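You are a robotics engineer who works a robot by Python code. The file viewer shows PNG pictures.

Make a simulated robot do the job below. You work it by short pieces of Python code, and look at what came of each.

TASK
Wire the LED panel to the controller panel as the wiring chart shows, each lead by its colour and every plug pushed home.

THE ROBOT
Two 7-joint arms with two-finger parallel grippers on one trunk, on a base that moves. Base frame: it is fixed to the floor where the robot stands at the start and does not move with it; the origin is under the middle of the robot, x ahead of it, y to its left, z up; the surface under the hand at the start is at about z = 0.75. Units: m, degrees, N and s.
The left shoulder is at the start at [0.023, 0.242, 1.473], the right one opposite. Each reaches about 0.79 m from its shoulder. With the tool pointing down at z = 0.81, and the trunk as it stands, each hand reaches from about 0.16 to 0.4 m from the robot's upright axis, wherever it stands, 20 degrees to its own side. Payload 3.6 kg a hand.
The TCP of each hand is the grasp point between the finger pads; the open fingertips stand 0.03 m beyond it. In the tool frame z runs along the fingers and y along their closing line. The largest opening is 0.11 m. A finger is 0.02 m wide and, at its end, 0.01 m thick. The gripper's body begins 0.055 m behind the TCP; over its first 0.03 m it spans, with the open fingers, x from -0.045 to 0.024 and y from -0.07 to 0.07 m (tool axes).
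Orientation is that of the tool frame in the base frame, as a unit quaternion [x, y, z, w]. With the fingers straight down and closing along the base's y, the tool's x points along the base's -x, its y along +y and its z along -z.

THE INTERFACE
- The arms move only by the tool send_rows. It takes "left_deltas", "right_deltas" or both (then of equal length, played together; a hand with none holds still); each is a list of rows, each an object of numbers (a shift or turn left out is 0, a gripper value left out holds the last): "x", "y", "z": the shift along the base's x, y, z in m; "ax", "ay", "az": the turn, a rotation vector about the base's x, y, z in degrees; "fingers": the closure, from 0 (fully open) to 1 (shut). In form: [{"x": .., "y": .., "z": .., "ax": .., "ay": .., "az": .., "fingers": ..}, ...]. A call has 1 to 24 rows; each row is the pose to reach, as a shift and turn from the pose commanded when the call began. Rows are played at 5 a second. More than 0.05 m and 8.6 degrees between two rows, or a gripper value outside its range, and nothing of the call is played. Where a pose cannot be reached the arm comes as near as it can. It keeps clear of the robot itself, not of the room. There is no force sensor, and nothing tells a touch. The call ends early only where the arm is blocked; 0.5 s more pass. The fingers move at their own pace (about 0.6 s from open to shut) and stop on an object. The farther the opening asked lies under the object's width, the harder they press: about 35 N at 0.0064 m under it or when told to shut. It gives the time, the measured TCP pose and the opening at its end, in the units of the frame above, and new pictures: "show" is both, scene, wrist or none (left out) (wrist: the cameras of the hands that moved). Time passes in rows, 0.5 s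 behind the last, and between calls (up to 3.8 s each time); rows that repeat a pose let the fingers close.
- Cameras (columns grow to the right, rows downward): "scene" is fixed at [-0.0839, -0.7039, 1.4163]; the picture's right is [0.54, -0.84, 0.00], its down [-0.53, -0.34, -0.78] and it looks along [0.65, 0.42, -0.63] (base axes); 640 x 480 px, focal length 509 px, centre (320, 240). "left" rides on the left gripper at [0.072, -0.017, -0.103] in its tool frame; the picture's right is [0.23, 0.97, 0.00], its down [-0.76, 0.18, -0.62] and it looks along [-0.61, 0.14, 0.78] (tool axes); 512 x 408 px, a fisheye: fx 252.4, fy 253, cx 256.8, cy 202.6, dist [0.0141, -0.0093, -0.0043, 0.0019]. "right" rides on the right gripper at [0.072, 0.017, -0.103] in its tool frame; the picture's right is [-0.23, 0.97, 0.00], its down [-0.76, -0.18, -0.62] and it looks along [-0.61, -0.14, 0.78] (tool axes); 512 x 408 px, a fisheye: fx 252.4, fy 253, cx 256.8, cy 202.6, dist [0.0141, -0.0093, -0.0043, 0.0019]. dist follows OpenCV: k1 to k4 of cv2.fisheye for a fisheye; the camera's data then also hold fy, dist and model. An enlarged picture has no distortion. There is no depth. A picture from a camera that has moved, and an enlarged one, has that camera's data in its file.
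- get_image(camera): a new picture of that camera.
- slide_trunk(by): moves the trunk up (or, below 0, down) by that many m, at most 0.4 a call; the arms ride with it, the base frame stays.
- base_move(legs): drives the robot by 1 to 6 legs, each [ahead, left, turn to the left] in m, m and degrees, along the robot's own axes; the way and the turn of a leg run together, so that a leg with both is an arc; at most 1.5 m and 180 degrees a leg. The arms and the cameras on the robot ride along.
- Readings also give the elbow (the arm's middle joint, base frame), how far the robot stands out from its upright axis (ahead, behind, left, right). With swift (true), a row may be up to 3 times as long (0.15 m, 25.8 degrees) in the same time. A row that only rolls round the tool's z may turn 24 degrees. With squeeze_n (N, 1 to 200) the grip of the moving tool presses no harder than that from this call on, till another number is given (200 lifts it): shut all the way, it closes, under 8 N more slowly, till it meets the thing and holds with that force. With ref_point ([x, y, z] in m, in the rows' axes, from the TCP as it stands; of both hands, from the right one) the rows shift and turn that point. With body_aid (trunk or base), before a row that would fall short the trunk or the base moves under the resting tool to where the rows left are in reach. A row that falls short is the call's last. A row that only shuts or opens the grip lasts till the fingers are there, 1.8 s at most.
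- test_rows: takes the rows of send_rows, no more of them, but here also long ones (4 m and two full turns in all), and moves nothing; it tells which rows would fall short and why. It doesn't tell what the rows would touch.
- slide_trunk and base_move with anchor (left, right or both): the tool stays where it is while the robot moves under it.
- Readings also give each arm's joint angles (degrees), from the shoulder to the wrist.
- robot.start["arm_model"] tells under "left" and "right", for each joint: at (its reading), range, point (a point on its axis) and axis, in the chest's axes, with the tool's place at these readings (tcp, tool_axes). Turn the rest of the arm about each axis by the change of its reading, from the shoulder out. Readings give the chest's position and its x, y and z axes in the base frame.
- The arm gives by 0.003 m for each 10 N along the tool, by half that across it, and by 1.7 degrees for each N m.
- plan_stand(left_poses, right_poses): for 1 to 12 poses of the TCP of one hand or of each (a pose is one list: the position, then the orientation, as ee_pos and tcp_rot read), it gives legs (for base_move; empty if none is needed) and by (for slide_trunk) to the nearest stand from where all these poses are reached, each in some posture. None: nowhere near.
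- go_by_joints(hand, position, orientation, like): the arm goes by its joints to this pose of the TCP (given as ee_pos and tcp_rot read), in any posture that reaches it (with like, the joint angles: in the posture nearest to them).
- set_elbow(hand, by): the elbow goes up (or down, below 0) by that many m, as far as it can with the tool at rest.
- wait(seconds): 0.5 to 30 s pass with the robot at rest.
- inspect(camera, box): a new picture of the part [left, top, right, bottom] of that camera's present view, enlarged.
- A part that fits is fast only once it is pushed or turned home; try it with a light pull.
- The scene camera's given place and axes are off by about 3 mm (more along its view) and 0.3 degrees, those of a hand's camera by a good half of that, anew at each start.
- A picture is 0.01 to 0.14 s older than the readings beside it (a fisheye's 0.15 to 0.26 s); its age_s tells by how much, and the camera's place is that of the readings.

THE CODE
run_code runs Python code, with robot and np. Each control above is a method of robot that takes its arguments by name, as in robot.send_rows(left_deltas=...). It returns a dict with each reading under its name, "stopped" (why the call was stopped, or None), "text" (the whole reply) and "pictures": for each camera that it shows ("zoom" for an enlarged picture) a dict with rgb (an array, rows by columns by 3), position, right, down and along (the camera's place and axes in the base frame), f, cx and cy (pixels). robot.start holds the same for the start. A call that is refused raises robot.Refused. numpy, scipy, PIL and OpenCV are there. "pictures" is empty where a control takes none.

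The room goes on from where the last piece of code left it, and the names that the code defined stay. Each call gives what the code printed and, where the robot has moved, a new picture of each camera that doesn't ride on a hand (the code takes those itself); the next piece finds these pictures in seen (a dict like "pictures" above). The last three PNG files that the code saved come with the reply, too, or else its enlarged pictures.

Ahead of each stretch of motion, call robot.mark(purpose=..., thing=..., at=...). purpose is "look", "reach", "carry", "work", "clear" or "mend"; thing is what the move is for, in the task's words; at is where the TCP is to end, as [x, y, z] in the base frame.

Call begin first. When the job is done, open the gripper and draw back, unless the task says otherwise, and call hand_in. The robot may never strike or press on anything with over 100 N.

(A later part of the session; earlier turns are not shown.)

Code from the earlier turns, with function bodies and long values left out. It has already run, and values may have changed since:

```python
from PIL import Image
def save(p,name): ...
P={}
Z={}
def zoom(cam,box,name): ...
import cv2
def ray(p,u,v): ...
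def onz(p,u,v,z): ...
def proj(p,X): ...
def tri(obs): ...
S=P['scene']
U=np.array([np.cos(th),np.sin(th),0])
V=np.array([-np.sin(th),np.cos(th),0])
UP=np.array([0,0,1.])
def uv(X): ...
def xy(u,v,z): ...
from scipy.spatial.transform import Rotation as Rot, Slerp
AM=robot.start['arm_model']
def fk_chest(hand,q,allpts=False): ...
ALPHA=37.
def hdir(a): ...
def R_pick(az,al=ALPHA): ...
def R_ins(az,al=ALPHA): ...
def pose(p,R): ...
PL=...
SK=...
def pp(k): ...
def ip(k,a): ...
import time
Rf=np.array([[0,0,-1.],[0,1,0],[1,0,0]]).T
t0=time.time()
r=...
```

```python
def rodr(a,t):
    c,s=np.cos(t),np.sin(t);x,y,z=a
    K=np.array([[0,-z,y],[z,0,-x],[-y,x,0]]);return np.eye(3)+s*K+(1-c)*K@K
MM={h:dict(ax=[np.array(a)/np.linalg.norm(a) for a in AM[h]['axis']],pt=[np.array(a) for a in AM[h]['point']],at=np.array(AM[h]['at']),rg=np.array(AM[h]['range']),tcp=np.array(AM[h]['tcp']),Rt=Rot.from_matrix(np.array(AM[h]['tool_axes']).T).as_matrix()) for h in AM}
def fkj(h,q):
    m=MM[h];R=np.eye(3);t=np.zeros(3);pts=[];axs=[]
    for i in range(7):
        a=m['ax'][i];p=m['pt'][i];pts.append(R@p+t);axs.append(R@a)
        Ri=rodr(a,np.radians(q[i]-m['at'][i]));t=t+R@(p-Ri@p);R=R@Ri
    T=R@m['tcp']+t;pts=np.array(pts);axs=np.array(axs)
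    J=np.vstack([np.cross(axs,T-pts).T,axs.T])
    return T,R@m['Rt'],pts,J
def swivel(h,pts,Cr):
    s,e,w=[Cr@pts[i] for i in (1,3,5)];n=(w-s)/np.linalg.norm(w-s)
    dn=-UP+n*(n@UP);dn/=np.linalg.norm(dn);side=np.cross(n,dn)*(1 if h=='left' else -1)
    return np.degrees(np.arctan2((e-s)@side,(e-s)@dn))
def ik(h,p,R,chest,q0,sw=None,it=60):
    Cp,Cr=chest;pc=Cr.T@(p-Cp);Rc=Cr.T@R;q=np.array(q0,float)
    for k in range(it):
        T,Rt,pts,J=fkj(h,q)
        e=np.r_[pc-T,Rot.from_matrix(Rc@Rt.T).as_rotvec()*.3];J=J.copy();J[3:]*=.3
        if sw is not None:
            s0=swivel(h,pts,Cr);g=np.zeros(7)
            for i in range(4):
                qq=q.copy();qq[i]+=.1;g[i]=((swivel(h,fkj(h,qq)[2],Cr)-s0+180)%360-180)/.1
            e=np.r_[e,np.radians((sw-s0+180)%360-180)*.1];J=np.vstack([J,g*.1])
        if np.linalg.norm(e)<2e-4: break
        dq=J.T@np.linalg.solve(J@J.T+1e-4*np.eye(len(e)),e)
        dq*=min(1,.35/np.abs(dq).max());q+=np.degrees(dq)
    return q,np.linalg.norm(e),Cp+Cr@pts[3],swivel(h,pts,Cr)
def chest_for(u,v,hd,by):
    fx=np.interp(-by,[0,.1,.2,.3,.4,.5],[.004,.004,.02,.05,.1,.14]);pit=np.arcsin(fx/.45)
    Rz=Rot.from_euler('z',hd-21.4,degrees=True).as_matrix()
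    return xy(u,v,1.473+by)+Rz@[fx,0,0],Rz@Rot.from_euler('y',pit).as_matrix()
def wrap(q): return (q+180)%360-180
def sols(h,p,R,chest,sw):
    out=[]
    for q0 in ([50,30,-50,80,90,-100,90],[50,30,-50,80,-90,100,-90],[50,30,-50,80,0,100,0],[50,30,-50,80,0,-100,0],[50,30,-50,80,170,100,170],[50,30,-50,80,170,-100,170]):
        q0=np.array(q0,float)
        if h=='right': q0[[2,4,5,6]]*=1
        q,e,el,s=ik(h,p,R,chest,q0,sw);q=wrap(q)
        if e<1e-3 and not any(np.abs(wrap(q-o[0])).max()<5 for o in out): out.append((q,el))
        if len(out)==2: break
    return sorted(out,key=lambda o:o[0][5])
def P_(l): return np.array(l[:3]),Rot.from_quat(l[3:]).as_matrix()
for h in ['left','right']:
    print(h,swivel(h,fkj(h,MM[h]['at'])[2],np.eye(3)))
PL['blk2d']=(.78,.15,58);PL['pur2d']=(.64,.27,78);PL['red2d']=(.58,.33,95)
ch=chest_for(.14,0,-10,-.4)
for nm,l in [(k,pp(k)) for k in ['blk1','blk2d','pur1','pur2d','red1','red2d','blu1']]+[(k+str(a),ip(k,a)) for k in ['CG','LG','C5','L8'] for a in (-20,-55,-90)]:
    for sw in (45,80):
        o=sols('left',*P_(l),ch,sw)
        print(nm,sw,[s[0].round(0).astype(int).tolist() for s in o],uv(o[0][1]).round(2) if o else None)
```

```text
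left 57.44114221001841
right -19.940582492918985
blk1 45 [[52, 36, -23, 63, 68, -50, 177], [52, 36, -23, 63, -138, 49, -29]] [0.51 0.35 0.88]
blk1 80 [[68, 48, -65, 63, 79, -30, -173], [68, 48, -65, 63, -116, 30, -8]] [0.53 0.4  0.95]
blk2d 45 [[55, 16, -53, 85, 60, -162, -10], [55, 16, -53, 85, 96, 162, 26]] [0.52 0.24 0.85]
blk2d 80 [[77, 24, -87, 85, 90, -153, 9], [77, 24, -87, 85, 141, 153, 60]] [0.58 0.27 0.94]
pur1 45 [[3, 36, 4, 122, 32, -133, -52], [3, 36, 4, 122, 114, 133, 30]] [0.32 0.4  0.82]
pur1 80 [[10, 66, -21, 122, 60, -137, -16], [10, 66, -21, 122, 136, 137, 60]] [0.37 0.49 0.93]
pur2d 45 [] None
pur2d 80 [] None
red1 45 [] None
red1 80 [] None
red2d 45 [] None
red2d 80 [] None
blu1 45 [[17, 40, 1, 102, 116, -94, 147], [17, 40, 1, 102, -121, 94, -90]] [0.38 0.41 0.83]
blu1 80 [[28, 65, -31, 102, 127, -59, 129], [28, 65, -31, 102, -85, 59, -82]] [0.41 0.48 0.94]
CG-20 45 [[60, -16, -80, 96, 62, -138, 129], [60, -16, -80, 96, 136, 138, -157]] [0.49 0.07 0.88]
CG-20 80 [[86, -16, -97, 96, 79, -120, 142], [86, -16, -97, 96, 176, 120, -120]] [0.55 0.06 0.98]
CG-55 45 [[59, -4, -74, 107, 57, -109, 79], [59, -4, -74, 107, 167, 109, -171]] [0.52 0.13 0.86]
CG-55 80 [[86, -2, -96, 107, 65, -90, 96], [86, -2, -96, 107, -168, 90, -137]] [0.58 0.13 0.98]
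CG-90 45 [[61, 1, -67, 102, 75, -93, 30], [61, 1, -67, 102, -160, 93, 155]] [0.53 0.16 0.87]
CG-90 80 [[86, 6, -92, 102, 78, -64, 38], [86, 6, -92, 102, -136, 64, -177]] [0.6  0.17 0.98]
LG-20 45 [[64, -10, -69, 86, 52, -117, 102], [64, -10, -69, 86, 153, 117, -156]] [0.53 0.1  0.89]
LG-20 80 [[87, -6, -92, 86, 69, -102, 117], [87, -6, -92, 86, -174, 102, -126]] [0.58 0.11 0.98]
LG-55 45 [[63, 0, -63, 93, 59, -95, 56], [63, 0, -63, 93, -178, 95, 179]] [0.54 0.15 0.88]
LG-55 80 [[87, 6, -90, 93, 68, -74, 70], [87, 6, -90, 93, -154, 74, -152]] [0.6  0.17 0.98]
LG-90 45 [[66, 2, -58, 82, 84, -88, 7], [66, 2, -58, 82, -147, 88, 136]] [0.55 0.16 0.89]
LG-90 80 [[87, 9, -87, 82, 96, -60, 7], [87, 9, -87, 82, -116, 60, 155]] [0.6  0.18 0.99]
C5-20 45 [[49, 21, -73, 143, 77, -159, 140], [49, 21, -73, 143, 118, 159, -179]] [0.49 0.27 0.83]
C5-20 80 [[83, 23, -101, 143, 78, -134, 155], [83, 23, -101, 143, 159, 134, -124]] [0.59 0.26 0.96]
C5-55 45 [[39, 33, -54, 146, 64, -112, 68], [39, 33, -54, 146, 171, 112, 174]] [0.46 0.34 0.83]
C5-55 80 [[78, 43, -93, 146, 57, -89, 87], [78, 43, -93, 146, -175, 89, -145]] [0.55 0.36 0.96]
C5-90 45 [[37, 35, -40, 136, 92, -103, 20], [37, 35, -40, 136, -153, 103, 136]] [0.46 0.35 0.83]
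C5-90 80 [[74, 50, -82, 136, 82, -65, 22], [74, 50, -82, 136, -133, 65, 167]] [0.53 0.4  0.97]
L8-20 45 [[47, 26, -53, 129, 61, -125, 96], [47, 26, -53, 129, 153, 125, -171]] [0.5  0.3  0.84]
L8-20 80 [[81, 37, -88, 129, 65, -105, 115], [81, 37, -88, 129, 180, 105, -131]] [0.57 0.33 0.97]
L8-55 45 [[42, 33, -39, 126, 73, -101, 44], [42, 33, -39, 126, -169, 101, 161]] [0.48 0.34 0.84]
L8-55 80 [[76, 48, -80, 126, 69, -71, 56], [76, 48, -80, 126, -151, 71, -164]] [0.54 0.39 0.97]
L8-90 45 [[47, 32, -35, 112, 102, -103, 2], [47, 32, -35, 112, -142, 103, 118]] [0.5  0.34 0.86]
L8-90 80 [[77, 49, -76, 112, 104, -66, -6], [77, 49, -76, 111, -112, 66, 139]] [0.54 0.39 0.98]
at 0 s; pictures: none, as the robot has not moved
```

```python
def geo(h):
    T,Rt,pts,J=fkj(h,MM[h]['at']);ax=J[3:].T
    return pts,ax
pts,ax=geo('left')
print(pts,np.linalg.norm(pts[3]-pts[1]),np.linalg.norm(pts[5]-pts[3]))
# offsets of the axes
def ldist(p,a,x): v=x-p;return np.linalg.norm(v-a*(v@a))
print([round(ldist(pts[i],ax[i],pts[1]),4) for i in range(4)],[round(ldist(pts[i],ax[i],pts[5]),4) for i in range(3,7)],ldist(pts[2],ax[2],pts[3]),ldist(pts[4],ax[4],pts[3]))
def margin(h,q): rg=MM[h]['rg'];return np.minimum(q-rg[:,0],rg[:,1]-q)
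def scan(h,l,ch,sws=(40,60,80,100,120,140),q0=None):
    p,R=P_(l);out=[]
    q=np.array([50,30,-50,90,70,-110,30.]) if q0 is None else np.array(q0,float)
    for sw in sws:
        q1,e,el,s=ik(h,p,R,ch,q,sw,it=25);q1=wrap(q1)
        if e<1e-3:
            q=q1;out.append((sw,int(margin(h,q1).min()),int(q1[5]),round(el[2],2)))
    return out
for st in [(.14,0,-10,-.4),(.12,-.1,0,-.4),(.05,-.08,0,-.4),(.08,-.08,10,-.4),(.1,-.1,0,-.3),(.05,-.1,0,-.5)]:
    ch=chest_for(*st);print('STAND',st,uv(ch[0]+ch[1]@pts[1]))
    for k in ['blk1','blk2d','pur1','pur2d','red1','red2d','blu1']:
        print('  ',k,[tuple(float(a) for a in s) for s in scan('left',pp(k),ch)])
```

```text
[[ 0.0194  0.1736  0.0003]
 [ 0.0194  0.2417  0.0003]
 [ 0.0746  0.2863 -0.0608]
 [ 0.2216  0.3679 -0.2032]
 [ 0.2886  0.2986 -0.2105]
 [ 0.3878  0.1315 -0.1865]
 [ 0.3883  0.1315 -0.2415]] 0.31340633369477394 0.289458615349414
[np.float64(0.0), np.float64(0.0), np.float64(0.0001), np.float64(0.3134)] [np.float64(0.2895), np.float64(0.0001), np.float64(0.0), np.float64(0.0)] 0.029090795441261044 0.029101921833617716
STAND (0.14, 0, -10, -0.4) [0.2991 0.2174 1.069 ]
   blk1 [(40.0, -3.0, -52.0, 0.88), (60.0, -6.0, -41.0, 0.91), (80.0, -1.0, -29.0, 0.95), (100.0, 3.0, -17.0, 0.99), (120.0, 2.0, -4.0, 1.03), (140.0, 0.0, 8.0, 1.07)]
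   blk2d [(40.0, 5.0, -158.0, 0.84), (60.0, 0.0, -164.0, 0.89), (80.0, 11.0, -152.0, 0.94), (100.0, 28.0, -135.0, 1.0), (120.0, 19.0, -117.0, 1.05), (140.0, 2.0, -99.0, 1.1)]
   pur1 [(40.0, 22.0, -130.0, 0.81), (60.0, 22.0, -137.0, 0.86), (80.0, 22.0, -137.0, 0.93), (100.0, 22.0, -128.0, 1.0), (120.0, 2.0, -115.0, 1.07), (140.0, -22.0, -100.0, 1.12)]
   pur2d [(100.0, -6.0, -170.0, 1.0), (120.0, 13.0, -131.0, 1.07), (140.0, -3.0, -106.0, 1.12)]
   red1 [(120.0, 1.0, -133.0, 1.07), (140.0, -23.0, -107.0, 1.12)]
   red2d [(120.0, 10.0, -132.0, 1.07), (140.0, -7.0, -105.0, 1.12)]
   blu1 [(40.0, 23.0, -99.0, 0.82), (60.0, 31.0, -78.0, 0.87), (80.0, 37.0, -59.0, 0.94), (100.0, 21.0, -42.0, 1.0), (120.0, -9.0, -32.0, 1.07), (140.0, -17.0, -34.0, 1.12)]
STAND (0.12, -0.1, 0, -0.4) [0.239  0.1417 1.069 ]
   blk1 []
   blk2d [(40.0, 33.0, -130.0, 0.85), (60.0, 30.0, -133.0, 0.9), (80.0, 34.0, -129.0, 0.94), (100.0, 40.0, -119.0, 1.0), (120.0, 20.0, -105.0, 1.05), (140.0, 3.0, -90.0, 1.09)]
   pur1 [(40.0, 40.0, -111.0, 0.82), (60.0, 40.0, -115.0, 0.87), (80.0, 39.0, -113.0, 0.93), (100.0, 39.0, -106.0, 1.0), (120.0, 11.0, -96.0, 1.07), (140.0, -14.0, -83.0, 1.12)]
   pur2d [(100.0, 17.0, -146.0, 1.0), (120.0, 15.0, -123.0, 1.07), (140.0, -2.0, -102.0, 1.12)]
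   red1 [(100.0, 13.0, -150.0, 1.0), (120.0, 10.0, -125.0, 1.07), (140.0, -15.0, -103.0, 1.12)]
   red2d [(100.0, 7.0, -156.0, 1.0), (120.0, 14.0, -127.0, 1.07), (140.0, -6.0, -104.0, 1.12)]
   blu1 [(40.0, 32.0, -107.0, 0.85), (60.0, 32.0, -89.0, 0.89), (80.0, 21.0, -74.0, 0.94), (100.0, 5.0, -62.0, 1.0), (120.0, -14.0, -55.0, 1.05), (140.0, -5.0, -55.0, 1.09)]
STAND (0.05, -0.08, 0, -0.4) [0.169  0.1617 1.069 ]
   blk1 []
   blk2d [(40.0, 23.0, -109.0, 0.91), (60.0, 27.0, -110.0, 0.93), (80.0, 29.0, -108.0, 0.96), (100.0, 28.0, -102.0, 0.99), (120.0, 23.0, -94.0, 1.02), (140.0, 4.0, -85.0, 1.04)]
   pur1 [(40.0, 53.0, -110.0, 0.84), (60.0, 50.0, -113.0, 0.88), (80.0, 53.0, -110.0, 0.94), (100.0, 52.0, -103.0, 1.0), (120.0, 18.0, -92.0, 1.06), (140.0, -6.0, -79.0, 1.1)]
   pur2d [(40.0, 5.0, -158.0, 0.84), (60.0, 0.0, -164.0, 0.89), (80.0, 11.0, -152.0, 0.94), (100.0, 28.0, -135.0, 1.0), (120.0, 19.0, -117.0, 1.06), (140.0, 0.0, -99.0, 1.1)]
   red1 [(100.0, 17.0, -146.0, 1.0), (120.0, 17.0, -124.0, 1.06), (140.0, -6.0, -103.0, 1.11)]
   red2d [(100.0, 16.0, -147.0, 1.0), (120.0, 18.0, -124.0, 1.06), (140.0, -1.0, -103.0, 1.1)]
   blu1 [(40.0, 40.0, -103.0, 0.88), (60.0, 30.0, -90.0, 0.91), (80.0, 15.0, -78.0, 0.95), (100.0, -2.0, -69.0, 0.99), (120.0, -7.0, -65.0, 1.03), (140.0, 2.0, -66.0, 1.06)]
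STAND (0.08, -0.08, 10, -0.4) [0.1552 0.1787 1.069 ]
   blk1 []
   blk2d [(40.0, 9.0, -102.0, 0.93), (60.0, 11.0, -102.0, 0.95), (80.0, 12.0, -101.0, 0.96), (100.0, 11.0, -97.0, 0.98), (120.0, 9.0, -91.0, 1.0), (140.0, 3.0, -84.0, 1.01)]
   pur1 [(40.0, 51.0, -112.0, 0.84), (60.0, 49.0, -114.0, 0.89), (80.0, 51.0, -112.0, 0.94), (100.0, 45.0, -104.0, 1.0), (120.0, 19.0, -93.0, 1.06), (140.0, -2.0, -80.0, 1.1)]
   pur2d [(40.0, 7.0, -156.0, 0.85), (60.0, 2.0, -161.0, 0.89), (80.0, 12.0, -151.0, 0.94), (100.0, 29.0, -134.0, 1.0), (120.0, 20.0, -117.0, 1.05), (140.0, 3.0, -99.0, 1.09)]
   red1 [(100.0, 15.0, -148.0, 1.0), (120.0, 18.0, -124.0, 1.06), (140.0, -2.0, -104.0, 1.1)]
   red2d [(100.0, 16.0, -147.0, 1.0), (120.0, 19.0, -124.0, 1.06), (140.0, 1.0, -104.0, 1.1)]
   blu1 [(40.0, 42.0, -101.0, 0.89), (60.0, 30.0, -88.0, 0.92), (80.0, 15.0, -77.0, 0.95), (100.0, -3.0, -69.0, 0.99), (120.0, -6.0, -65.0, 1.03), (140.0, 3.0, -66.0, 1.05)]
STAND (0.1, -0.1, 0, -0.3) [0.1693 0.1417 1.1711]
   blk1 []
   blk2d []
   pur1 [(40.0, 52.0, -87.0, 0.92), (60.0, 62.0, -91.0, 0.96), (80.0, 68.0, -91.0, 1.0), (100.0, 59.0, -87.0, 1.04), (120.0, 29.0, -81.0, 1.08), (140.0, 4.0, -72.0, 1.12)]
   pur2d [(40.0, 38.0, -125.0, 0.92), (60.0, 35.0, -128.0, 0.96), (80.0, 38.0, -125.0, 1.0), (100.0, 42.0, -117.0, 1.04), (120.0, 20.0, -105.0, 1.08), (140.0, 1.0, -91.0, 1.12)]
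   red1 [(40.0, 26.0, -137.0, 0.92), (60.0, 22.0, -141.0, 0.96), (80.0, 28.0, -135.0, 1.0), (100.0, 39.0, -124.0, 1.04), (120.0, 29.0, -110.0, 1.08), (140.0, 4.0, -95.0, 1.12)]
   red2d [(40.0, 23.0, -140.0, 0.92), (60.0, 20.0, -143.0, 0.95), (80.0, 26.0, -137.0, 1.0), (100.0, 37.0, -126.0, 1.04), (120.0, 22.0, -111.0, 1.08), (140.0, 1.0, -96.0, 1.12)]
   blu1 [(40.0, 19.0, -98.0, 1.0), (60.0, 20.0, -92.0, 1.01), (80.0, 7.0, -88.0, 1.02), (100.0, -11.0, -85.0, 1.03), (120.0, 0.0, -83.0, 1.03), (140.0, 15.0, -83.0, 1.04)]
STAND (0.05, -0.1, 0, -0.5) [0.2085 0.1417 0.9672]
   blk1 []
   blk2d [(40.0, 21.0, -142.0, 0.8), (60.0, 19.0, -144.0, 0.84), (80.0, 26.0, -137.0, 0.9), (100.0, 39.0, -124.0, 0.95), (120.0, 24.0, -109.0, 1.0), (140.0, 6.0, -93.0, 1.05)]
   pur1 [(40.0, 33.0, -130.0, 0.76), (60.0, 32.0, -131.0, 0.81), (80.0, 38.0, -124.0, 0.88), (100.0, 38.0, -112.0, 0.96), (120.0, 0.0, -97.0, 1.03), (140.0, -21.0, -81.0, 1.09)]
   pur2d [(100.0, 5.0, -158.0, 0.96), (120.0, 17.0, -128.0, 1.03), (140.0, -1.0, -104.0, 1.09)]
   red1 [(100.0, -11.0, 175.0, 0.96), (120.0, -2.0, 132.0, 1.03), (140.0, -23.0, 107.0, 1.09)]
   red2d [(120.0, 12.0, -134.0, 1.03), (140.0, -7.0, -109.0, 1.09)]
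   blu1 [(40.0, 18.0, -113.0, 0.79), (60.0, 25.0, -95.0, 0.84), (80.0, 14.0, -80.0, 0.89), (100.0, 0.0, -69.0, 0.95), (120.0, -9.0, -63.0, 1.01), (140.0, -11.0, -63.0, 1.05)]
at 0 s; pictures: none, as the robot has not moved
```

```python
for px in [(0,326),(22,350),(50,370),(65,400),(90,412),(125,448),(158,479)]:
    o,d=ray(S,*px);t=-(o[:2]@d[:2])/(d[:2]@d[:2]);X=o+t*d;print(px,X,np.hypot(*X[:2]).round(3))
zoom('scene',[0,160,340,480],'s_under')
zoom('left',[200,0,400,110],'l_top')
for st in [(.12,-.07,-20,-.4),(.12,-.07,-20,-.3),(.12,-.07,-20,-.27)]:
    ch=chest_for(*st);print('STAND',st,uv(ch[0]+ch[1]@pts[1]))
    for k in ['blk1','blk2d','pur1','pur2d','red1','red2d','blu1']:
        print('  ',k,[tuple(float(a) for a in s) for s in scan('left',pp(k),ch,sws=(30,50,70,90,110))])
    for nm,l in [(k+str(a),ip(k,a)) for k in ['CG','LG','C5'] for a in (-30,-60,-90)]:
        print('  ',nm,[tuple(float(a) for a in s) for s in scan('left',l,ch,sws=(30,50,70,90,110))])
    for nm,l in [('grn1',pp('grn1')),('grn2',pp('grn2')),('L4',ip('L4',12)),('C7',ip('C7',0))]:
        for sw in (20,50):
            o=sols('right',*P_(l),ch,sw)
            print('   R',nm,sw,[s[0].round(0).astype(int).tolist() for s in o],uv(o[0][1]).round(2) if o else None)
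```

```text
, 1.1)]
   CG-90 [(30.0, 20.0, -112.0, 0.81), (50.0, 20.0, -94.0, 0.86), (70.0, 20.0, -75.0, 0.93), (90.0, 20.0, -57.0, 1.01), (110.0, 20.0, -39.0, 1.09)]
   LG-30 [(30.0, 30.0, -124.0, 0.82), (50.0, 30.0, -117.0, 0.87), (70.0, 30.0, -106.0, 0.94), (90.0, 30.0, -93.0, 1.01), (110.0, 30.0, -78.0, 1.09)]
   LG-60 [(30.0, 30.0, -108.0, 0.82), (50.0, 30.0, -95.0, 0.87), (70.0, 30.0, -80.0, 0.94), (90.0, 30.0, -65.0, 1.01), (110.0, 29.0, -49.0, 1.09)]
   LG-90 [(30.0, 38.0, -108.0, 0.83), (50.0, 41.0, -90.0, 0.88), (70.0, 41.0, -71.0, 0.94), (90.0, 41.0, -52.0, 1.02), (110.0, 29.0, -33.0, 1.09)]
   C5-30 [(30.0, -15.0, -127.0, 0.79), (50.0, -15.0, -122.0, 0.85), (70.0, -15.0, -114.0, 0.91), (90.0, -15.0, -107.0, 0.99), (110.0, -15.0, -99.0, 1.07)]
   C5-60 [(30.0, -10.0, -118.0, 0.79), (50.0, -10.0, -99.0, 0.84), (70.0, -10.0, -82.0, 0.92), (90.0, -10.0, -66.0, 1.0), (110.0, -10.0, -54.0, 1.08)]
   C5-90 [(30.0, 0.0, -131.0, 0.79), (50.0, 0.0, -103.0, 0.85), (70.0, 0.0, -79.0, 0.92), (90.0, 0.0, -56.0, 1.01), (110.0, -5.0, -34.0, 1.09)]
   R grn1 20 [[22, 15, -19, 115, 37, -76, -154], [22, 15, -19, 115, 174, 76, -17]] [ 0.2  -0.43  0.77]
   R grn1 50 [[36, 36, -42, 115, 35, -67, -129], [36, 36, -43, 115, 179, 67, 14]] [ 0.21 -0.54  0.84]
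   R grn2 20 [[23, 16, -12, 111, 44, -76, -162], [23, 16, -12, 111, -179, 76, -25]] [ 0.2  -0.44  0.78]
   R grn2 50 [[34, 38, -35, 111, 41, -63, -139], [34, 38, -35, 111, -173, 63, 7]] [ 0.2  -0.54  0.84]
   R L4 20 [[48, -20, -58, 87, 36, -109, 67], [48, -20, -58, 87, 146, 109, 177]] [ 0.36 -0.27  0.85]
   R L4 50 [[67, -12, -75, 87, 54, -103, 85], [67, -12, -75, 87, 169, 103, -160]] [ 0.41 -0.33  0.9 ]
   R C7 20 [[38, -13, -70, 113, 45, -142, 103], [38, -13, -71, 113, 114, 142, 173]] [ 0.31 -0.29  0.8 ]
   R C7 50 [[62, -8, -84, 113, 68, -140, 129], [62, -8, -84, 113, 140, 140, -158]] [ 0.39 -0.35  0.87]
STAND (0.12, -0.07, -20, -0.3) [0.2678 0.1334 1.1711]
   blk1 []
   blk2d [(30.0, 40.0, -111.0, 0.91), (50.0, 47.0, -116.0, 0.94), (70.0, 46.0, -117.0, 0.98), (90.0, 50.0, -113.0, 1.02), (110.0, 34.0, -104.0, 1.06)]
   pur1 [(30.0, 43.0, -86.0, 0.88), (50.0, 50.0, -93.0, 0.92), (70.0, 50.0, -97.0, 0.96), (90.0, 50.0, -97.0, 1.02), (110.0, 50.0, -94.0, 1.07)]
   pur2d [(30.0, 29.0, -134.0, 0.88), (50.0, 18.0, -145.0, 0.92), (70.0, 16.0, -147.0, 0.96), (90.0, 24.0, -139.0, 1.02), (110.0, 39.0, -124.0, 1.07)]
   red1 [(30.0, 28.0, 135.0, 0.88), (50.0, 17.0, 146.0, 0.92), (70.0, 15.0, 148.0, 0.96), (90.0, 11.0, 139.0, 1.02), (110.0, -14.0, 124.0, 1.07)]
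   red2d [(30.0, 17.0, 146.0, 0.88), (50.0, 2.0, 161.0, 0.92), (70.0, 1.0, 162.0, 0.96), (90.0, 14.0, 147.0, 1.02), (110.0, -15.0, 128.0, 1.07)]
   blu1 [(30.0, 47.0, -109.0, 0.91), (50.0, 41.0, -93.0, 0.94), (70.0, 30.0, -79.0, 0.98), (90.0, 15.0, -66.0, 1.02), (110.0, -4.0, -57.0, 1.06)]
   CG-30 [(30.0, 31.0, -108.0, 0.89), (50.0, 36.0, -107.0, 0.94), (70.0, 37.0, -102.0, 1.0), (90.0, 34.0, -94.0, 1.06), (110.0, 22.0, -83.0, 1.13)]
   CG-60 [(30.0, 34.0, -90.0, 0.89), (50.0, 34.0, -83.0, 0.93), (70.0, 34.0, -74.0, 0.99), (90.0, 34.0, -65.0, 1.06), (110.0, 22.0, -56.0, 1.13)]
   CG-90 [(30.0, 37.0, -89.0, 0.9), (50.0, 41.0, -74.0, 0.94), (70.0, 41.0, -59.0, 1.0), (90.0, 41.0, -43.0, 1.06), (110.0, 25.0, -27.0, 1.13)]
   LG-30 [(30.0, 31.0, -92.0, 0.91), (50.0, 39.0, -89.0, 0.95), (70.0, 43.0, -83.0, 1.0), (90.0, 43.0, -74.0, 1.06), (110.0, 26.0, -64.0, 1.12)]
   LG-60 [(30.0, 35.0, -82.0, 0.91), (50.0, 45.0, -72.0, 0.95), (70.0, 50.0, -61.0, 1.0), (90.0, 48.0, -48.0, 1.06), (110.0, 27.0, -36.0, 1.12)]
   LG-90 [(30.0, 35.0, -88.0, 0.93), (50.0, 44.0, -74.0, 0.97), (70.0, 49.0, -59.0, 1.01), (90.0, 51.0, -43.0, 1.06), (110.0, 30.0, -28.0, 1.12)]
   C5-30 [(30.0, 6.0, -92.0, 0.89), (50.0, 6.0, -90.0, 0.93), (70.0, 6.0, -88.0, 0.99), (90.0, 6.0, -85.0, 1.05), (110.0, 6.0, -83.0, 1.11)]
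   C5-60 [(30.0, 10.0, -91.0, 0.89), (50.0, 10.0, -77.0, 0.93), (70.0, 10.0, -63.0, 0.99), (90.0, 10.0, -52.0, 1.05), (110.0, 10.0, -45.0, 1.12)]
   C5-90 [(30.0, 21.0, -108.0, 0.88), (50.0, 21.0, -88.0, 0.93), (70.0, 21.0, -67.0, 0.99), (90.0, 21.0, -47.0, 1.06), (110.0, 21.0, -27.0, 1.13)]
   R grn1 20 [[20, 12, -21, 88, 32, -51, -169], [20, 12, -21, 88, -175, 51, -16]] [ 0.18 -0.41  0.88]
   R grn1 50 [[32, 29, -47, 88, 26, -43, -140], [32, 29, -47, 88, -177, 43, 18]] [ 0.19 -0.49  0.92]
   R grn2 20 [[21, 13, -15, 84, 39, -51, -179], [21, 13, -15, 84, -167, 51, -26]] [ 0.18 -0.42  0.88]
   R grn2 50 [[31, 30, -42, 84, 35, -40, -152], [31, 30, -42, 84, -166, 40, 7]] [ 0.18 -0.5   0.93]
   R L4 20 [[41, -20, -56, 66, 24, -80, 53], [41, -20, -56, 66, 158, 80, -173]] [ 0.31 -0.26  0.94]
   R L4 50 [[56, -14, -78, 66, 40, -77, 70], [56, -14, -78, 66, 177, 77, -153]] [ 0.35 -0.3   0.98]
   R C7 20 [[28, -7, -68, 97, 23, -106, 83], [28, -7, -68, 97, 136, 106, -164]] [ 0.24 -0.3   0.89]
   R C7 50 [[49, -3, -87, 97, 42, -107, 107], [49, -3, -87, 97, 154, 107, -141]] [ 0.32 -0.35  0.95]
STAND (0.12, -0.07, -20, -0.27) [0.2594 0.1365 1.2015]
   blk1 []
   blk2d [(30.0, 38.0, -102.0, 0.95), (50.0, 46.0, -107.0, 0.97), (70.0, 51.0, -108.0, 1.0), (90.0, 53.0, -105.0, 1.04), (110.0, 36.0, -98.0, 1.07)]
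   pur1 [(30.0, 43.0, -81.0, 0.91), (50.0, 56.0, -88.0, 0.94), (70.0, 57.0, -92.0, 0.99), (90.0, 57.0, -93.0, 1.03), (110.0, 57.0, -90.0, 1.08)]
   pur2d [(30.0, 37.0, -126.0, 0.91), (50.0, 28.0, -135.0, 0.94), (70.0, 26.0, -137.0, 0.98), (90.0, 32.0, -131.0, 1.03), (110.0, 40.0, -119.0, 1.08)]
   red1 [(30.0, 35.0, 128.0, 0.91), (50.0, 25.0, 138.0, 0.94), (70.0, 24.0, 139.0, 0.98), (90.0, 8.0, 132.0, 1.03), (110.0, -15.0, 119.0, 1.08)]
   red2d [(30.0, 26.0, -137.0, 0.91), (50.0, 15.0, -148.0, 0.94), (70.0, 15.0, -148.0, 0.98), (90.0, 24.0, -139.0, 1.03), (110.0, 40.0, -123.0, 1.08)]
   blu1 [(30.0, 53.0, -105.0, 0.95), (50.0, 42.0, -91.0, 0.97), (70.0, 29.0, -78.0, 1.0), (90.0, 13.0, -68.0, 1.03), (110.0, -7.0, -60.0, 1.07)]
   CG-30 [(30.0, 31.0, -99.0, 0.92), (50.0, 36.0, -99.0, 0.96), (70.0, 37.0, -95.0, 1.02), (90.0, 33.0, -88.0, 1.08), (110.0, 20.0, -79.0, 1.14)]
   CG-60 [(30.0, 36.0, -82.0, 0.92), (50.0, 39.0, -76.0, 0.96), (70.0, 39.0, -68.0, 1.01), (90.0, 38.0, -60.0, 1.08), (110.0, 21.0, -52.0, 1.14)]
   CG-90 [(30.0, 36.0, -83.0, 0.93), (50.0, 45.0, -69.0, 0.96), (70.0, 47.0, -54.0, 1.02), (90.0, 44.0, -39.0, 1.08), (110.0, 24.0, -24.0, 1.14)]
   LG-30 [(30.0, 30.0, -84.0, 0.94), (50.0, 38.0, -82.0, 0.97), (70.0, 41.0, -76.0, 1.02), (90.0, 41.0, -69.0, 1.08), (110.0, 25.0, -60.0, 1.13)]
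   LG-60 [(30.0, 34.0, -75.0, 0.94), (50.0, 43.0, -66.0, 0.98), (70.0, 48.0, -55.0, 1.02), (90.0, 48.0, -44.0, 1.08), (110.0, 27.0, -32.0, 1.13)]
   LG-90 [(30.0, 33.0, -82.0, 0.96), (50.0, 41.0, -69.0, 0.99), (70.0, 47.0, -55.0, 1.03), (90.0, 48.0, -41.0, 1.08), (110.0, 30.0, -27.0, 1.13)]
   C5-30 [(30.0, 12.0, -84.0, 0.92), (50.0, 12.0, -83.0, 0.96), (70.0, 12.0, -82.0, 1.01), (90.0, 12.0, -80.0, 1.07), (110.0, 12.0, -79.0, 1.12)]
   C5-60 [(30.0, 16.0, -84.0, 0.92), (50.0, 16.0, -71.0, 0.96), (70.0, 16.0, -58.0, 1.01), (90.0, 16.0, -48.0, 1.07), (110.0, 16.0, -42.0, 1.13)]
   C5-90 [(30.0, 27.0, -103.0, 0.91), (50.0, 27.0, -83.0, 0.95), (70.0, 27.0, -63.0, 1.01), (90.0, 27.0, -44.0, 1.07), (110.0, 27.0, -24.0, 1.14)]
   R grn1 20 [[20, 11, -21, 80, 31, -43, -174], [20, 11, -21, 80, -172, 43, -17]] [ 0.18 -0.4   0.91]
   R grn1 50 [[31, 26, -49, 80, 23, -36, -142], [31, 26, -49, 80, -175, 36, 19]] [ 0.19 -0.48  0.95]
   R grn2 20 [[22, 12, -16, 76, 40, -43, 175], [22, 12, -16, 76, -163, 43, -28]] [ 0.18 -0.41  0.92]
   R grn2 50 [[31, 27, -43, 76, 34, -33, -157], [31, 27, -43, 76, -163, 33, 7]] [ 0.19 -0.48  0.95]
   R L4 20 [[40, -21, -56, 58, 20, -72, 50], [40, -21, -56, 58, 161, 72, -170]] [ 0.3  -0.25  0.98]
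   R L4 50 [[53, -15, -79, 58, 37, -69, 66], [53, -15, -79, 58, 179, 69, -152]] [ 0.34 -0.29  1.01]
   R C7 20 [[26, -7, -68, 92, 19, -98, 80], [26, -7, -68, 92, 139, 98, -160]] [ 0.23 -0.3   0.92]
   R C7 50 [[47, -3, -88, 92, 37, -99, 103], [47, -3, -88, 92, 156, 99, -138]] [ 0.3  -0.35  0.97]
at 0 s; pictures: s_under.png, l_top.png
```

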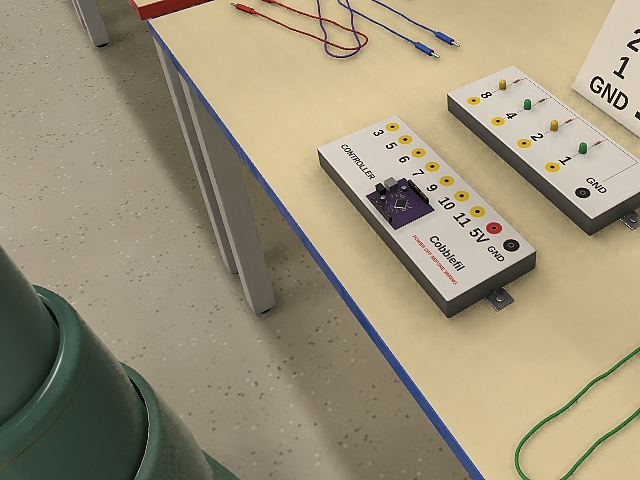

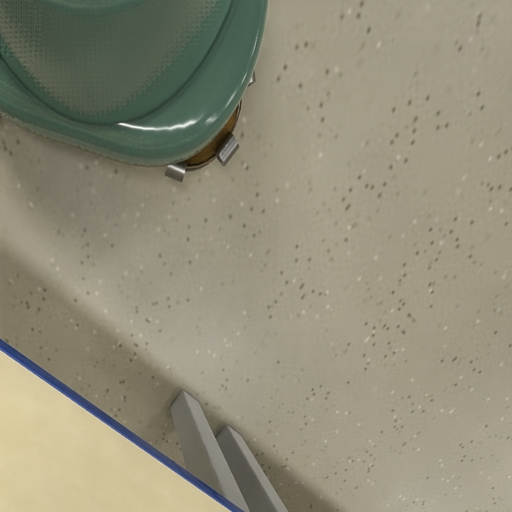

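```python
for px in [(0,326),(22,350),(50,370),(65,400),(90,412),(125,448),(158,479)]:
    o,d=ray(S,*px);t=-(o[:2]@d[:2])/(d[:2]@d[:2]);X=o+t*d;print(px,X,np.hypot(*X[:2]).round(3))
print('wheel',onz(Z['l_top'],205,165,.07),onz(Z['l_top'],100,152,.2),'leg',uv(onz(Z['l_top'],185,395,0)))
for st in [(.12,-.07,-20,-.4),(.13,-.06,-22,-.36)]:
    ch=chest_for(*st);print('STAND',st,uv(ch[0]+ch[1]@pts[1]))
    for k in ['blk1','blk2','blk2d']:
        for sw in (30,60,90):
            o=sols('left',*P_(pp(k)),ch,sw)
            print(k,sw,[s[0].round(0).astype(int).tolist() for s in o],uv(o[0][1]).round(2) if o else None)
zoom('left',[180,0,340,60],'l_top2')
zoom('right',[150,0,400,40],'r_top')
```

```text
(0, 326) [ 0.0852 -0.0211  0.8359] 0.088
(22, 350) [ 0.0938 -0.0245  0.7731] 0.097
(50, 370) [ 0.1129 -0.0331  0.7066] 0.118
(65, 400) [ 0.1114 -0.0324  0.6207] 0.116
(90, 412) [ 0.1353 -0.045   0.562 ] 0.143
(125, 448) [ 0.1594 -0.0602  0.4104] 0.17
(158, 479) [ 0.1881 -0.0823  0.2515] 0.205
wheel [0.1601 0.2166 0.07  ] [0.2022 0.039  0.2   ] leg [0.3971 0.4864 0.    ]
STAND (0.12, -0.07, -20, -0.4) [0.3145 0.1164 1.069 ]
blk1 30 [[41, 40, 10, 57, 75, -61, 157], [41, 40, 10, 57, -137, 61, -56]] [0.51 0.26 0.88]
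blk1 60 [[42, 54, -17, 57, 92, -44, 159], [43, 54, -17, 57, -111, 44, -44]] [0.51 0.31 0.92]
blk1 90 [[59, 65, -58, 57, 115, -27, 153], [59, 65, -58, 57, -79, 27, -41]] [0.52 0.33 0.97]
blk2 30 [[51, 44, 6, 39, 84, -60, 142], [51, 44, 6, 39, -127, 60, -70]] [0.54 0.27 0.91]
blk2 60 [[54, 53, -24, 39, 108, -47, 141], [54, 53, -24, 39, -97, 47, -64]] [0.54 0.29 0.94]
blk2 90 [[66, 60, -63, 39, 138, -36, 131], [66, 60, -63, 39, -60, 36, -68]] [0.54 0.31 0.97]
blk2d 30 [[33, 23, -18, 99, 27, -141, -47], [33, 23, -18, 99, 97, 141, 23]] [0.47 0.18 0.81]
blk2d 60 [[47, 42, -46, 99, 66, -154, -12], [47, 42, -46, 99, 115, 154, 38]] [0.52 0.24 0.87]
blk2d 90 [[76, 51, -88, 99, 83, -141, 2], [76, 51, -88, 99, 154, 140, 73]] [0.58 0.26 0.97]
STAND (0.13, -0.06, -22, -0.36) [0.3125 0.127  1.1098]
blk1 30 [[38, 39, 10, 50, 76, -54, 149], [38, 39, 10, 50, -133, 54, -59]] [0.52 0.26 0.91]
blk1 60 [[39, 51, -18, 50, 94, -39, 151], [39, 51, -18, 50, -106, 39, -49]] [0.52 0.3  0.95]
blk1 90 [[52, 61, -56, 50, 122, -24, 142], [52, 61, -56, 50, -70, 24, -50]] [0.53 0.32 0.99]
blk2 30 [[51, 43, 4, 27, 89, -53, 130], [52, 43, 4, 27, -119, 53, -78]] [0.55 0.26 0.96]
blk2 60 [[53, 49, -27, 27, 115, -44, 128], [53, 49, -27, 27, -88, 44, -75]] [0.55 0.28 0.97]
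blk2 90 [[61, 54, -62, 27, 148, -37, 119], [61, 54, -62, 27, -51, 37, -80]] [0.56 0.29 0.99]
blk2d 30 [[40, 18, 158, -71, -66, 116, 51], [29, 22, -18, 93, 103, 132, 35]] [0.46 0.18 0.84]
blk2d 60 [[42, 39, -47, 93, 55, -143, -17], [42, 39, -47, 93, 122, 143, 50]] [0.52 0.24 0.9 ]
blk2d 90 [[68, 48, -87, 93, 76, -134, -1], [68, 48, -87, 93, 157, 134, 80]] [0.57 0.25 0.99]
at 0 s; pictures: l_top2.png, r_top.png
```

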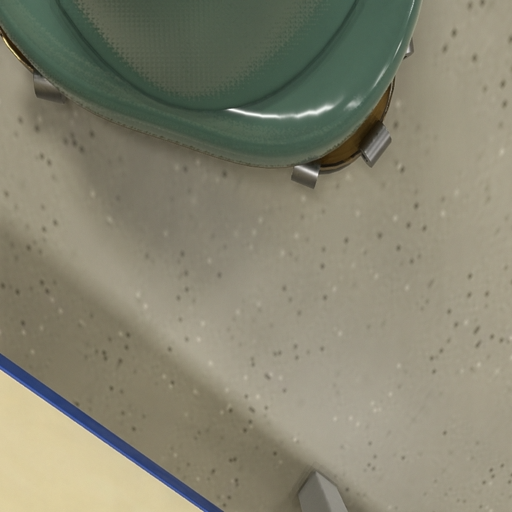

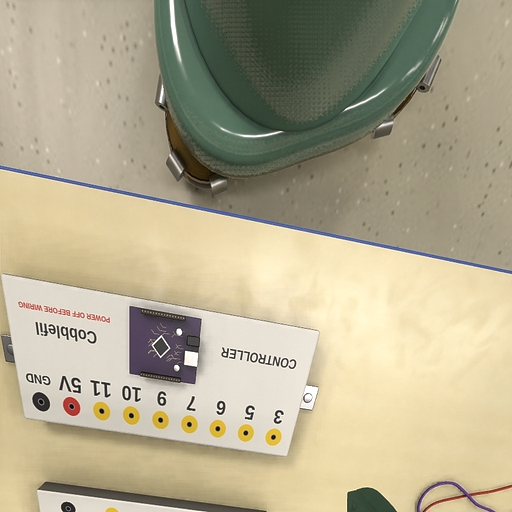

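```python
def state(r):
    global ST
    ST={k:v for k,v in r.items() if k not in('pictures',)}
    return ST
state(robot.start)
def tcp(h): return np.array(ST[h+'_ee_pos']),Rot.from_quat(ST[h+'_tcp_rot']).as_matrix()
def chest(): return np.array(ST['chest position']),Rot.from_matrix(np.array(ST['chest axes']).T).as_matrix()
def zoom(cam,box,name,sv=True):
    r=robot.inspect(camera=cam,box=[int(round(b)) for b in box]);z=r['pictures']['zoom']
    z['cam']=cam;z['tcp']={h:tcp(h) for h in('left','right')};z['open']={h:ST[h+'_opening'] for h in('left','right')}
    Z[name]=z
    if sv: save(z,name+'.png')
    return z
def toolpt(h,x): p,R=tcp(h);return p+R@np.array(x)
ims=[]
for h in['left','right']:
    row=[]
    for s in(-1,1):
        c=proj(P[h],toolpt(h,[0,s*.056,.018]))
        z=zoom(h,[c[0]-42,c[1]-42,c[0]+42,c[1]+42],f'f0_{h}{s}',False)
        im=z['rgb'].copy()
        for x in(-.01,.01):
            for zz in(.03,.0):
                q=proj(z,toolpt(h,[x,s*.055,zz]));cv2.circle(im,tuple(int(round(a)) for a in q),3,(255,0,0),-1)
        row.append(im)
    Image.fromarray(np.hstack(row)).save(f'f0_{h}.png')
ch=chest()
LT=(np.array([.55,.45,1.30]),R_pick(21.4));RT=(np.array([.48,-.42,1.27]),R_pick(45.4))
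for h,(p,R),sw in[('left',LT,60),('right',RT,40)]:
    print(h,[(s[0].round(0).tolist(),s[1].round(2)) for s in sols(h,p,R,ch,sw)])
```

```text
left [([28.0, 59.0, -16.0, 99.0, 67.0, -67.0, -143.0], array([0.12, 0.5 , 1.34])), ([28.0, 59.0, -16.0, 99.0, -150.0, 67.0, 1.0], array([0.12, 0.5 , 1.34]))]
right [([8.0, 44.0, 15.0, 106.0, 90.0, -83.0, -177.0], array([ 0.08, -0.46,  1.26])), ([8.0, 44.0, 15.0, 106.0, -138.0, 83.0, -45.0], array([ 0.08, -0.46,  1.26]))]
at 0 s; pictures: f0_left.png, f0_right.png
```

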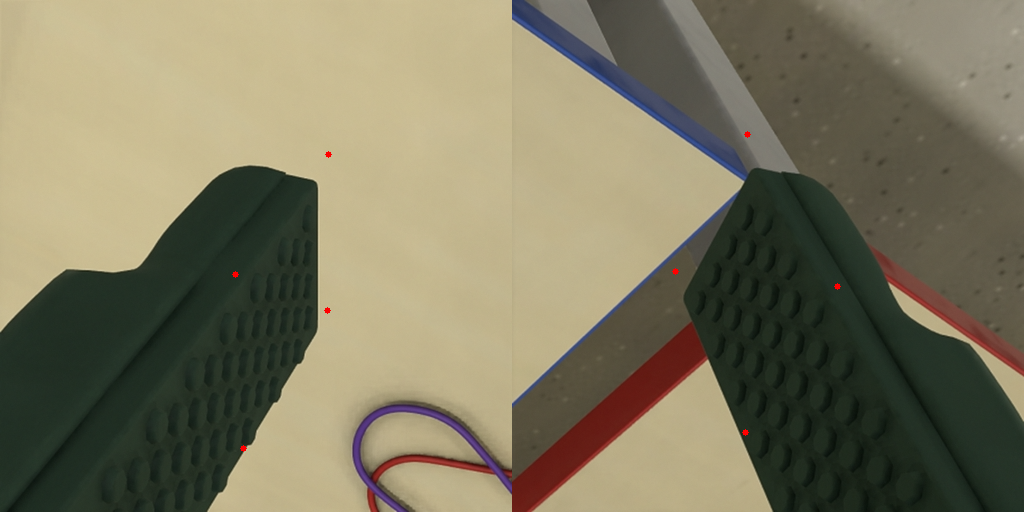

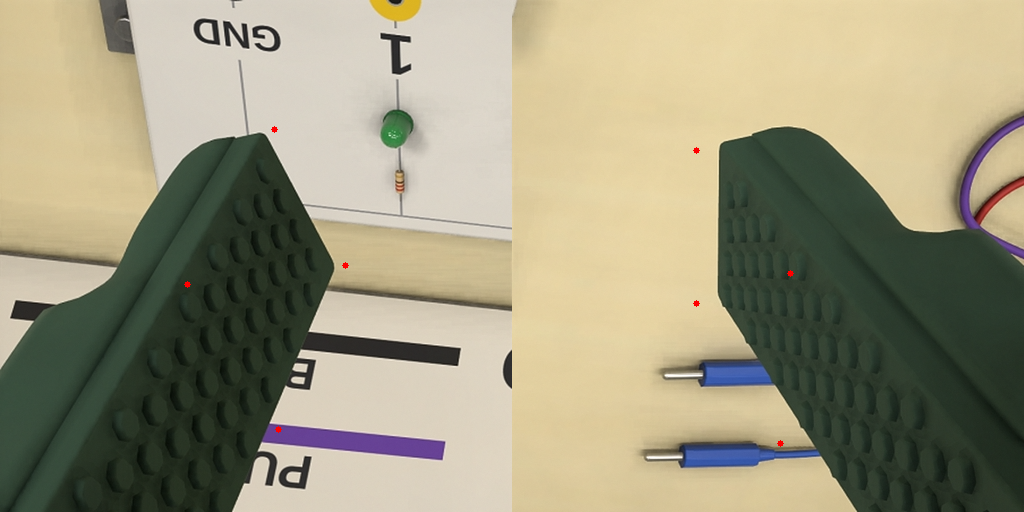

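```python
ch0=chest()
def fkw(h,q,ch):
    T,R,pts,J=fkj(h,q);return ch[0]+ch[1]@T,ch[1]@R,np.array([ch[0]+ch[1]@a for a in pts])
def azel(d): return round(np.degrees(np.arctan2(d@V,d@U)),0),round(np.degrees(np.arcsin(d[2])),0)
BASE=xy(.13,-.06,0);Rb=Rot.from_euler('z',-43.4,degrees=True).as_matrix()
chB=chest_for(.13,-.06,-22,-.37)
for h,qs in [('left',[[48,50,-25,80,95,-60,145],[45,52,-20,80,100,-55,140],[42,55,-20,80,110,-55,135]]),('right',[[35,50,-30,85,45,-50,-140],[32,55,-25,85,50,-50,-135],[30,60,-25,85,50,-55,-130]])]:
    for q in qs:
        p,R,pt=fkw(h,q,ch0)
        p2=BASE+Rb@(p-[0,0,.37]);R2=Rb@R
        q2,e,el,s=ik(h,p2,R2,chB,q,swivel(h,fkj(h,q)[2],ch0[1]))
        print(h,q,'now',p.round(2),'after',uv(p2).round(2),'z',azel(R2[:,2]),'x',azel(R2[:,0]),'q',q2.round(0),'el',uv(el).round(2),'wrist',uv(p2-.19*R2[:,2]).round(2))
```

```text
left [48, 50, -25, 80, 95, -60, 145] now [0.62 0.38 1.36] after [0.85 0.06 0.99] z (np.float64(-49.0), np.float64(-26.0)) x (np.float64(-100.0), np.float64(52.0)) q [ 37.  55.  -6. 101.  93. -65. 155.] el [0.51 0.32 0.95] wrist [0.74 0.19 1.07]
left [45, 52, -20, 80, 100, -55, 140] now [0.62 0.4  1.38] after [0.85 0.08 1.01] z (np.float64(-49.0), np.float64(-19.0)) x (np.float64(-105.0), np.float64(58.0)) q [ 33.  57.   1. 101.  98. -59. 150.] el [0.5  0.33 0.95] wrist [0.73 0.22 1.07]
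left [42, 55, -20, 80, 110, -55, 135] now [0.6  0.41 1.37] after [0.84 0.09 1.  ] z (np.float64(-53.0), np.float64(-19.0)) x (np.float64(-105.0), np.float64(61.0)) q [ 27.  59.   4. 100. 107. -57. 144.] el [0.48 0.35 0.96] wrist [0.73 0.24 1.06]
right [35, 50, -30, 85, 45, -50, -140] now [ 0.61 -0.44  1.24] after [ 0.53 -0.69  0.87] z (np.float64(-27.0), np.float64(-31.0)) x (np.float64(-22.0), np.float64(59.0)) q [  23.   54.  -11.  105.   44.  -56. -136.] el [ 0.1  -0.58  0.92] wrist [ 0.39 -0.62  0.96]
right [32, 55, -25, 85, 50, -50, -135] now [ 0.59 -0.49  1.25] after [ 0.5  -0.74  0.88] z (np.float64(-30.0), np.float64(-32.0)) x (np.float64(-40.0), np.float64(58.0)) q [  16.   58.   -1.  104.   50.  -56. -132.] el [ 0.08 -0.58  0.94] wrist [ 0.36 -0.65  0.98]
right [30, 60, -25, 85, 50, -55, -130] now [ 0.56 -0.54  1.24] after [ 0.45 -0.77  0.87] z (np.float64(-39.0), np.float64(-36.0)) x (np.float64(-40.0), np.float64(54.0)) q [  10.   62.    4.  103.   50.  -60. -128.] el [ 0.06 -0.59  0.96] wrist [ 0.33 -0.67  0.98]
at 0 s; pictures: none, as the robot has not moved
```

```python
o,d=ray(S,446,89);X=o+d*((-.03-o@V)/(d@V));print('chart top left',uv(X))
qL=[36,60,-12,82,110,-55,135];qR=[31,58,-25,85,50,-53,-132]
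p,R,pt=fkw('left',qL,ch0);p2=BASE+Rb@(p-[0,0,.37]);print(p,uv(p2),ik('left',p2,Rb@R,chB,qL,swivel('left',fkj('left',qL)[2],ch0[1])))
def show(r):
    state(r)
    print('t',r['t'],'stopped',r['stopped'])
    for h in('left','right'):
        print(h,'uv',uv(np.array(r[h+'_ee_pos'])),'open',r[h+'_opening'],'q',r[h+'_joint angles'],'elbow',uv(np.array(r[h+'_elbow'])).round(2))
robot.mark(purpose='reach',thing='black lead plug (left hand into slanted grip posture)',at=[float(a) for a in p])
l=pose(p,R);r=robot.go_by_joints(hand='left',position=l[:3],orientation=l[3:],like=qL);show(r)
p,R,pt=fkw('right',qR,ch0);l=pose(p,R)
robot.mark(purpose='reach',thing='green lead plug (right hand into slanted grip posture, clear of the panels)',at=l[:3])
r=robot.go_by_joints(hand='right',position=l[:3],orientation=l[3:],like=qR);show(r);print(r['text'])
```

```text
chart top left [ 0.9608 -0.03    1.0093]
[0.5766 0.4618 1.3889] [0.8376 0.1521 1.0189] (array([ 17.4604,  62.1073,  16.3036, 100.3759, 109.2306, -57.9091, 142.2812]), np.float64(2.2924142733905942e-05), array([0.5647, 0.1739, 0.965 ]), np.float64(54.24069253691164))
t 2.7 stopped None
left uv [0.367  0.6407 1.3884] open 0.1099 q [38.2, 64.1, -18.9, 82.4, 113.9, -49.8, 132.6] elbow [-0.06  0.53  1.38]
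right uv [ 0.5203 -0.0613  1.111 ] open 0.1099 q [28.9, -12.9, 15.6, 88.5, 100.1, 147.6, 104.1] elbow [ 0.24 -0.1   1.22]
t 7.1 stopped None
left uv [0.3684 0.6394 1.3893] open 0.1099 q [38.3, 63.9, -19.0, 82.2, 113.9, -49.8, 132.5] elbow [-0.06  0.53  1.37]
right uv [ 0.727  -0.2721  1.2473] open 0.1099 q [32.5, 59.4, -28.1, 84.8, 50.1, -51.7, -130.7] elbow [ 0.31 -0.42  1.34]
t: 7.1
left_ee_pos: [0.5763, 0.4609, 1.3893]
left_tcp_rot: [0.732, -0.348, 0.586, 0.001]
left_opening: 0.1099
left_joint angles: [38.3, 63.9, -19.0, 82.2, 113.9, -49.8, 132.5]
left_elbow: [0.1334, 0.5185, 1.3747]
right_ee_pos: [0.5776, -0.5186, 1.2473]
right_tcp_rot: [0.875, -0.121, 0.467, 0.046]
right_opening: 0.1099
right_joint angles: [32.5, 59.4, -28.1, 84.8, 50.1, -51.7, -130.7]
right_elbow: [0.1365, -0.5045, 1.3424]
trunk travel left (down, up): [-0.586, 0.177]
robot x, y, heading: [-0.0038, -0.0031, -0.2]
stands out: [0.636, 0.278, 0.603, 0.59]
chest position: [0.0036, -0.0003, 1.4727]
chest axes: [[1.0, 0.0, -0.0091], [0.0, 1.0, 0.0], [0.0091, 0.0, 1.0]]
at 7 s; pictures: scene
```

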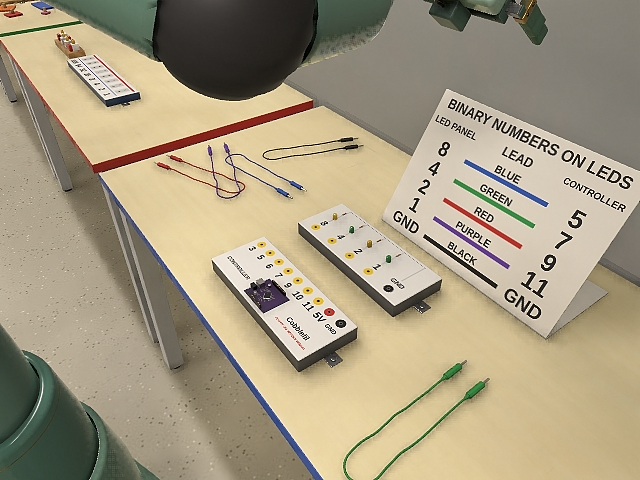

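```python
def pic(c,name=None,sv=True):
    r=robot.get_image(camera=c);p=r['pictures'][c]
    p['cam']=c;p['tcp']={h:tcp(h) for h in('left','right')}
    if name: Z[name]=p
    if sv: Image.fromarray(p['rgb']).resize((1024,816) if c!='scene' else (1280,960),Image.LANCZOS).save((name or c)+'.png')
    return p
pl_=pic('left','L1');pr_=pic('right','R1')
for p in(pl_,pr_):
    t,R=tcp(p['cam']);print(R.T@(p['position']-t),R.T@p['along'],R.T@p['right'])
```

```text
[ 0.0736 -0.0164 -0.1025] [-0.607   0.1392  0.7824] [0.2271 0.9739 0.0029]
[ 0.071   0.019  -0.1032] [-0.608  -0.1397  0.7815] [-0.2246  0.9745 -0.0006]
at 7 s; pictures: L1.png, R1.png
```

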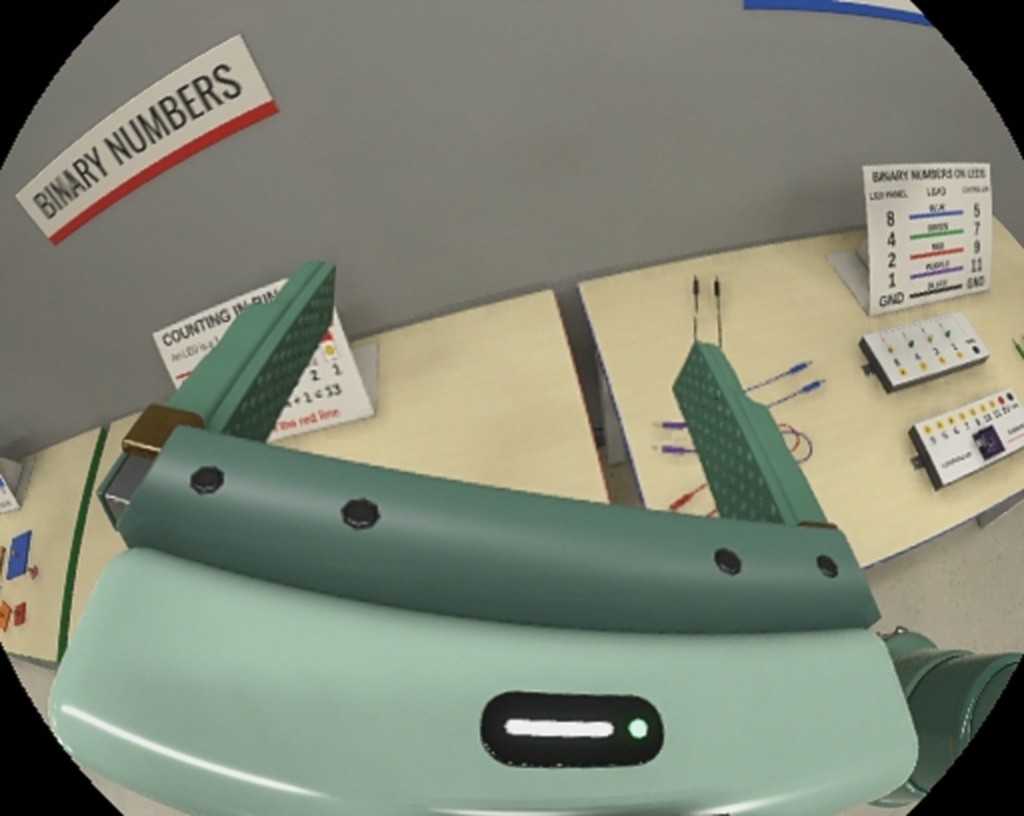

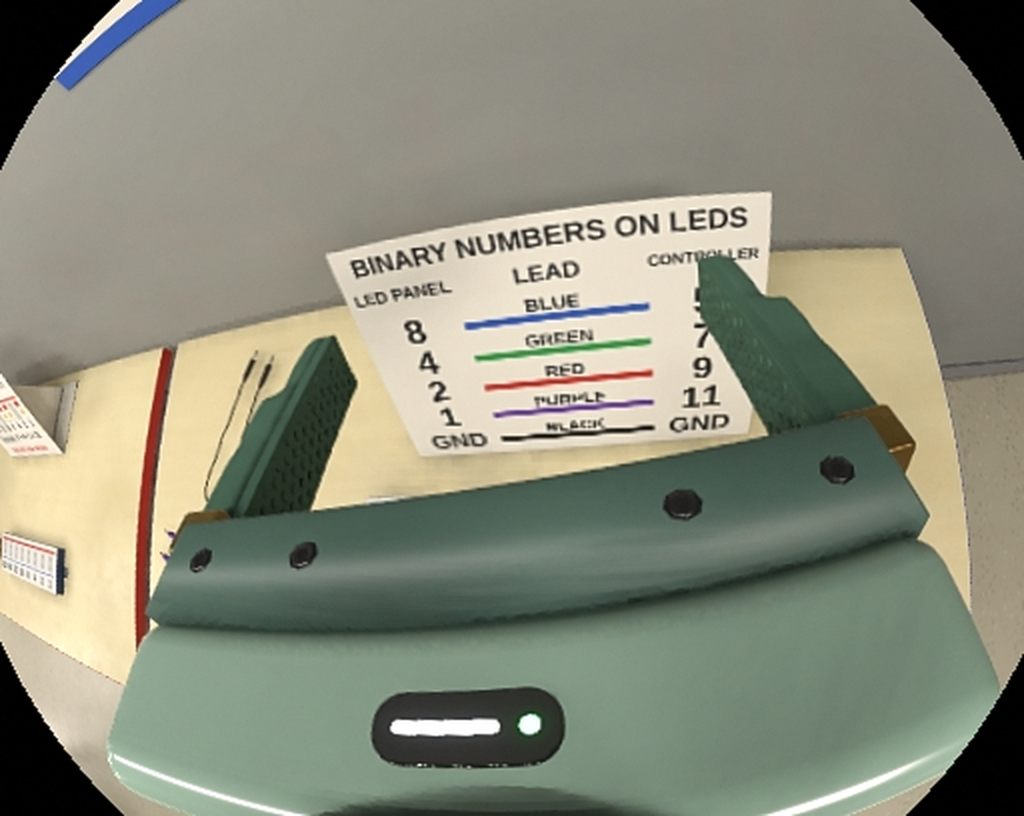

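```python
r=robot.get_image(camera='left');print(r['text'],list(r.keys()))
zoom('left',[420,145,512,250],'L1_panels',False)
zoom('left',[310,120,420,260],'L1_leads',False)
robot.mark(purpose='reach',thing='black lead plug (trunk down to reach the table)',at=[0.576,0.461,1.02])
r=robot.slide_trunk(by=-0.37);show(r);print(r['text'])
```

```text
taken ['stopped', 'text', 'taken', 'pictures']
t 12.2 stopped None
left uv [0.3692 0.6397 1.0185] open 0.1099 q [2.2, 82.7, 14.4, 100.3, 127.7, -32.4, 125.0] elbow [-0.08  0.56  1.06]
right uv [ 0.7266 -0.2722  0.8774] open 0.1099 q [34.9, 81.3, -35.7, 103.7, 42.3, -43.2, -105.7] elbow [ 0.34 -0.46  1.04]
t: 12.2
left_ee_pos: [0.5772, 0.4609, 1.0185]
left_tcp_rot: [0.732, -0.348, 0.585, 0.0]
left_opening: 0.1099
left_joint angles: [2.2, 82.7, 14.4, 100.3, 127.7, -32.4, 125.0]
left_elbow: [0.1289, 0.551, 1.0622]
right_ee_pos: [0.5772, -0.5186, 0.8774]
right_tcp_rot: [0.875, -0.122, 0.467, 0.045]
right_opening: 0.1099
right_joint angles: [34.9, 81.3, -35.7, 103.7, 42.3, -43.2, -105.7]
right_elbow: [0.149, -0.549, 1.0449]
trunk travel left (down, up): [-0.216, 0.547]
robot x, y, heading: [-0.0038, -0.0031, -0.2]
stands out: [0.637, 0.278, 0.621, 0.612]
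chest position: [0.0833, 0.0011, 1.1031]
chest axes: [[0.9724, 0.0, -0.2335], [0.0, 1.0, 0.0], [0.2335, 0.0, 0.9724]]
at 12 s; pictures: scene, 171_zoom.png, 172_zoom.png
```

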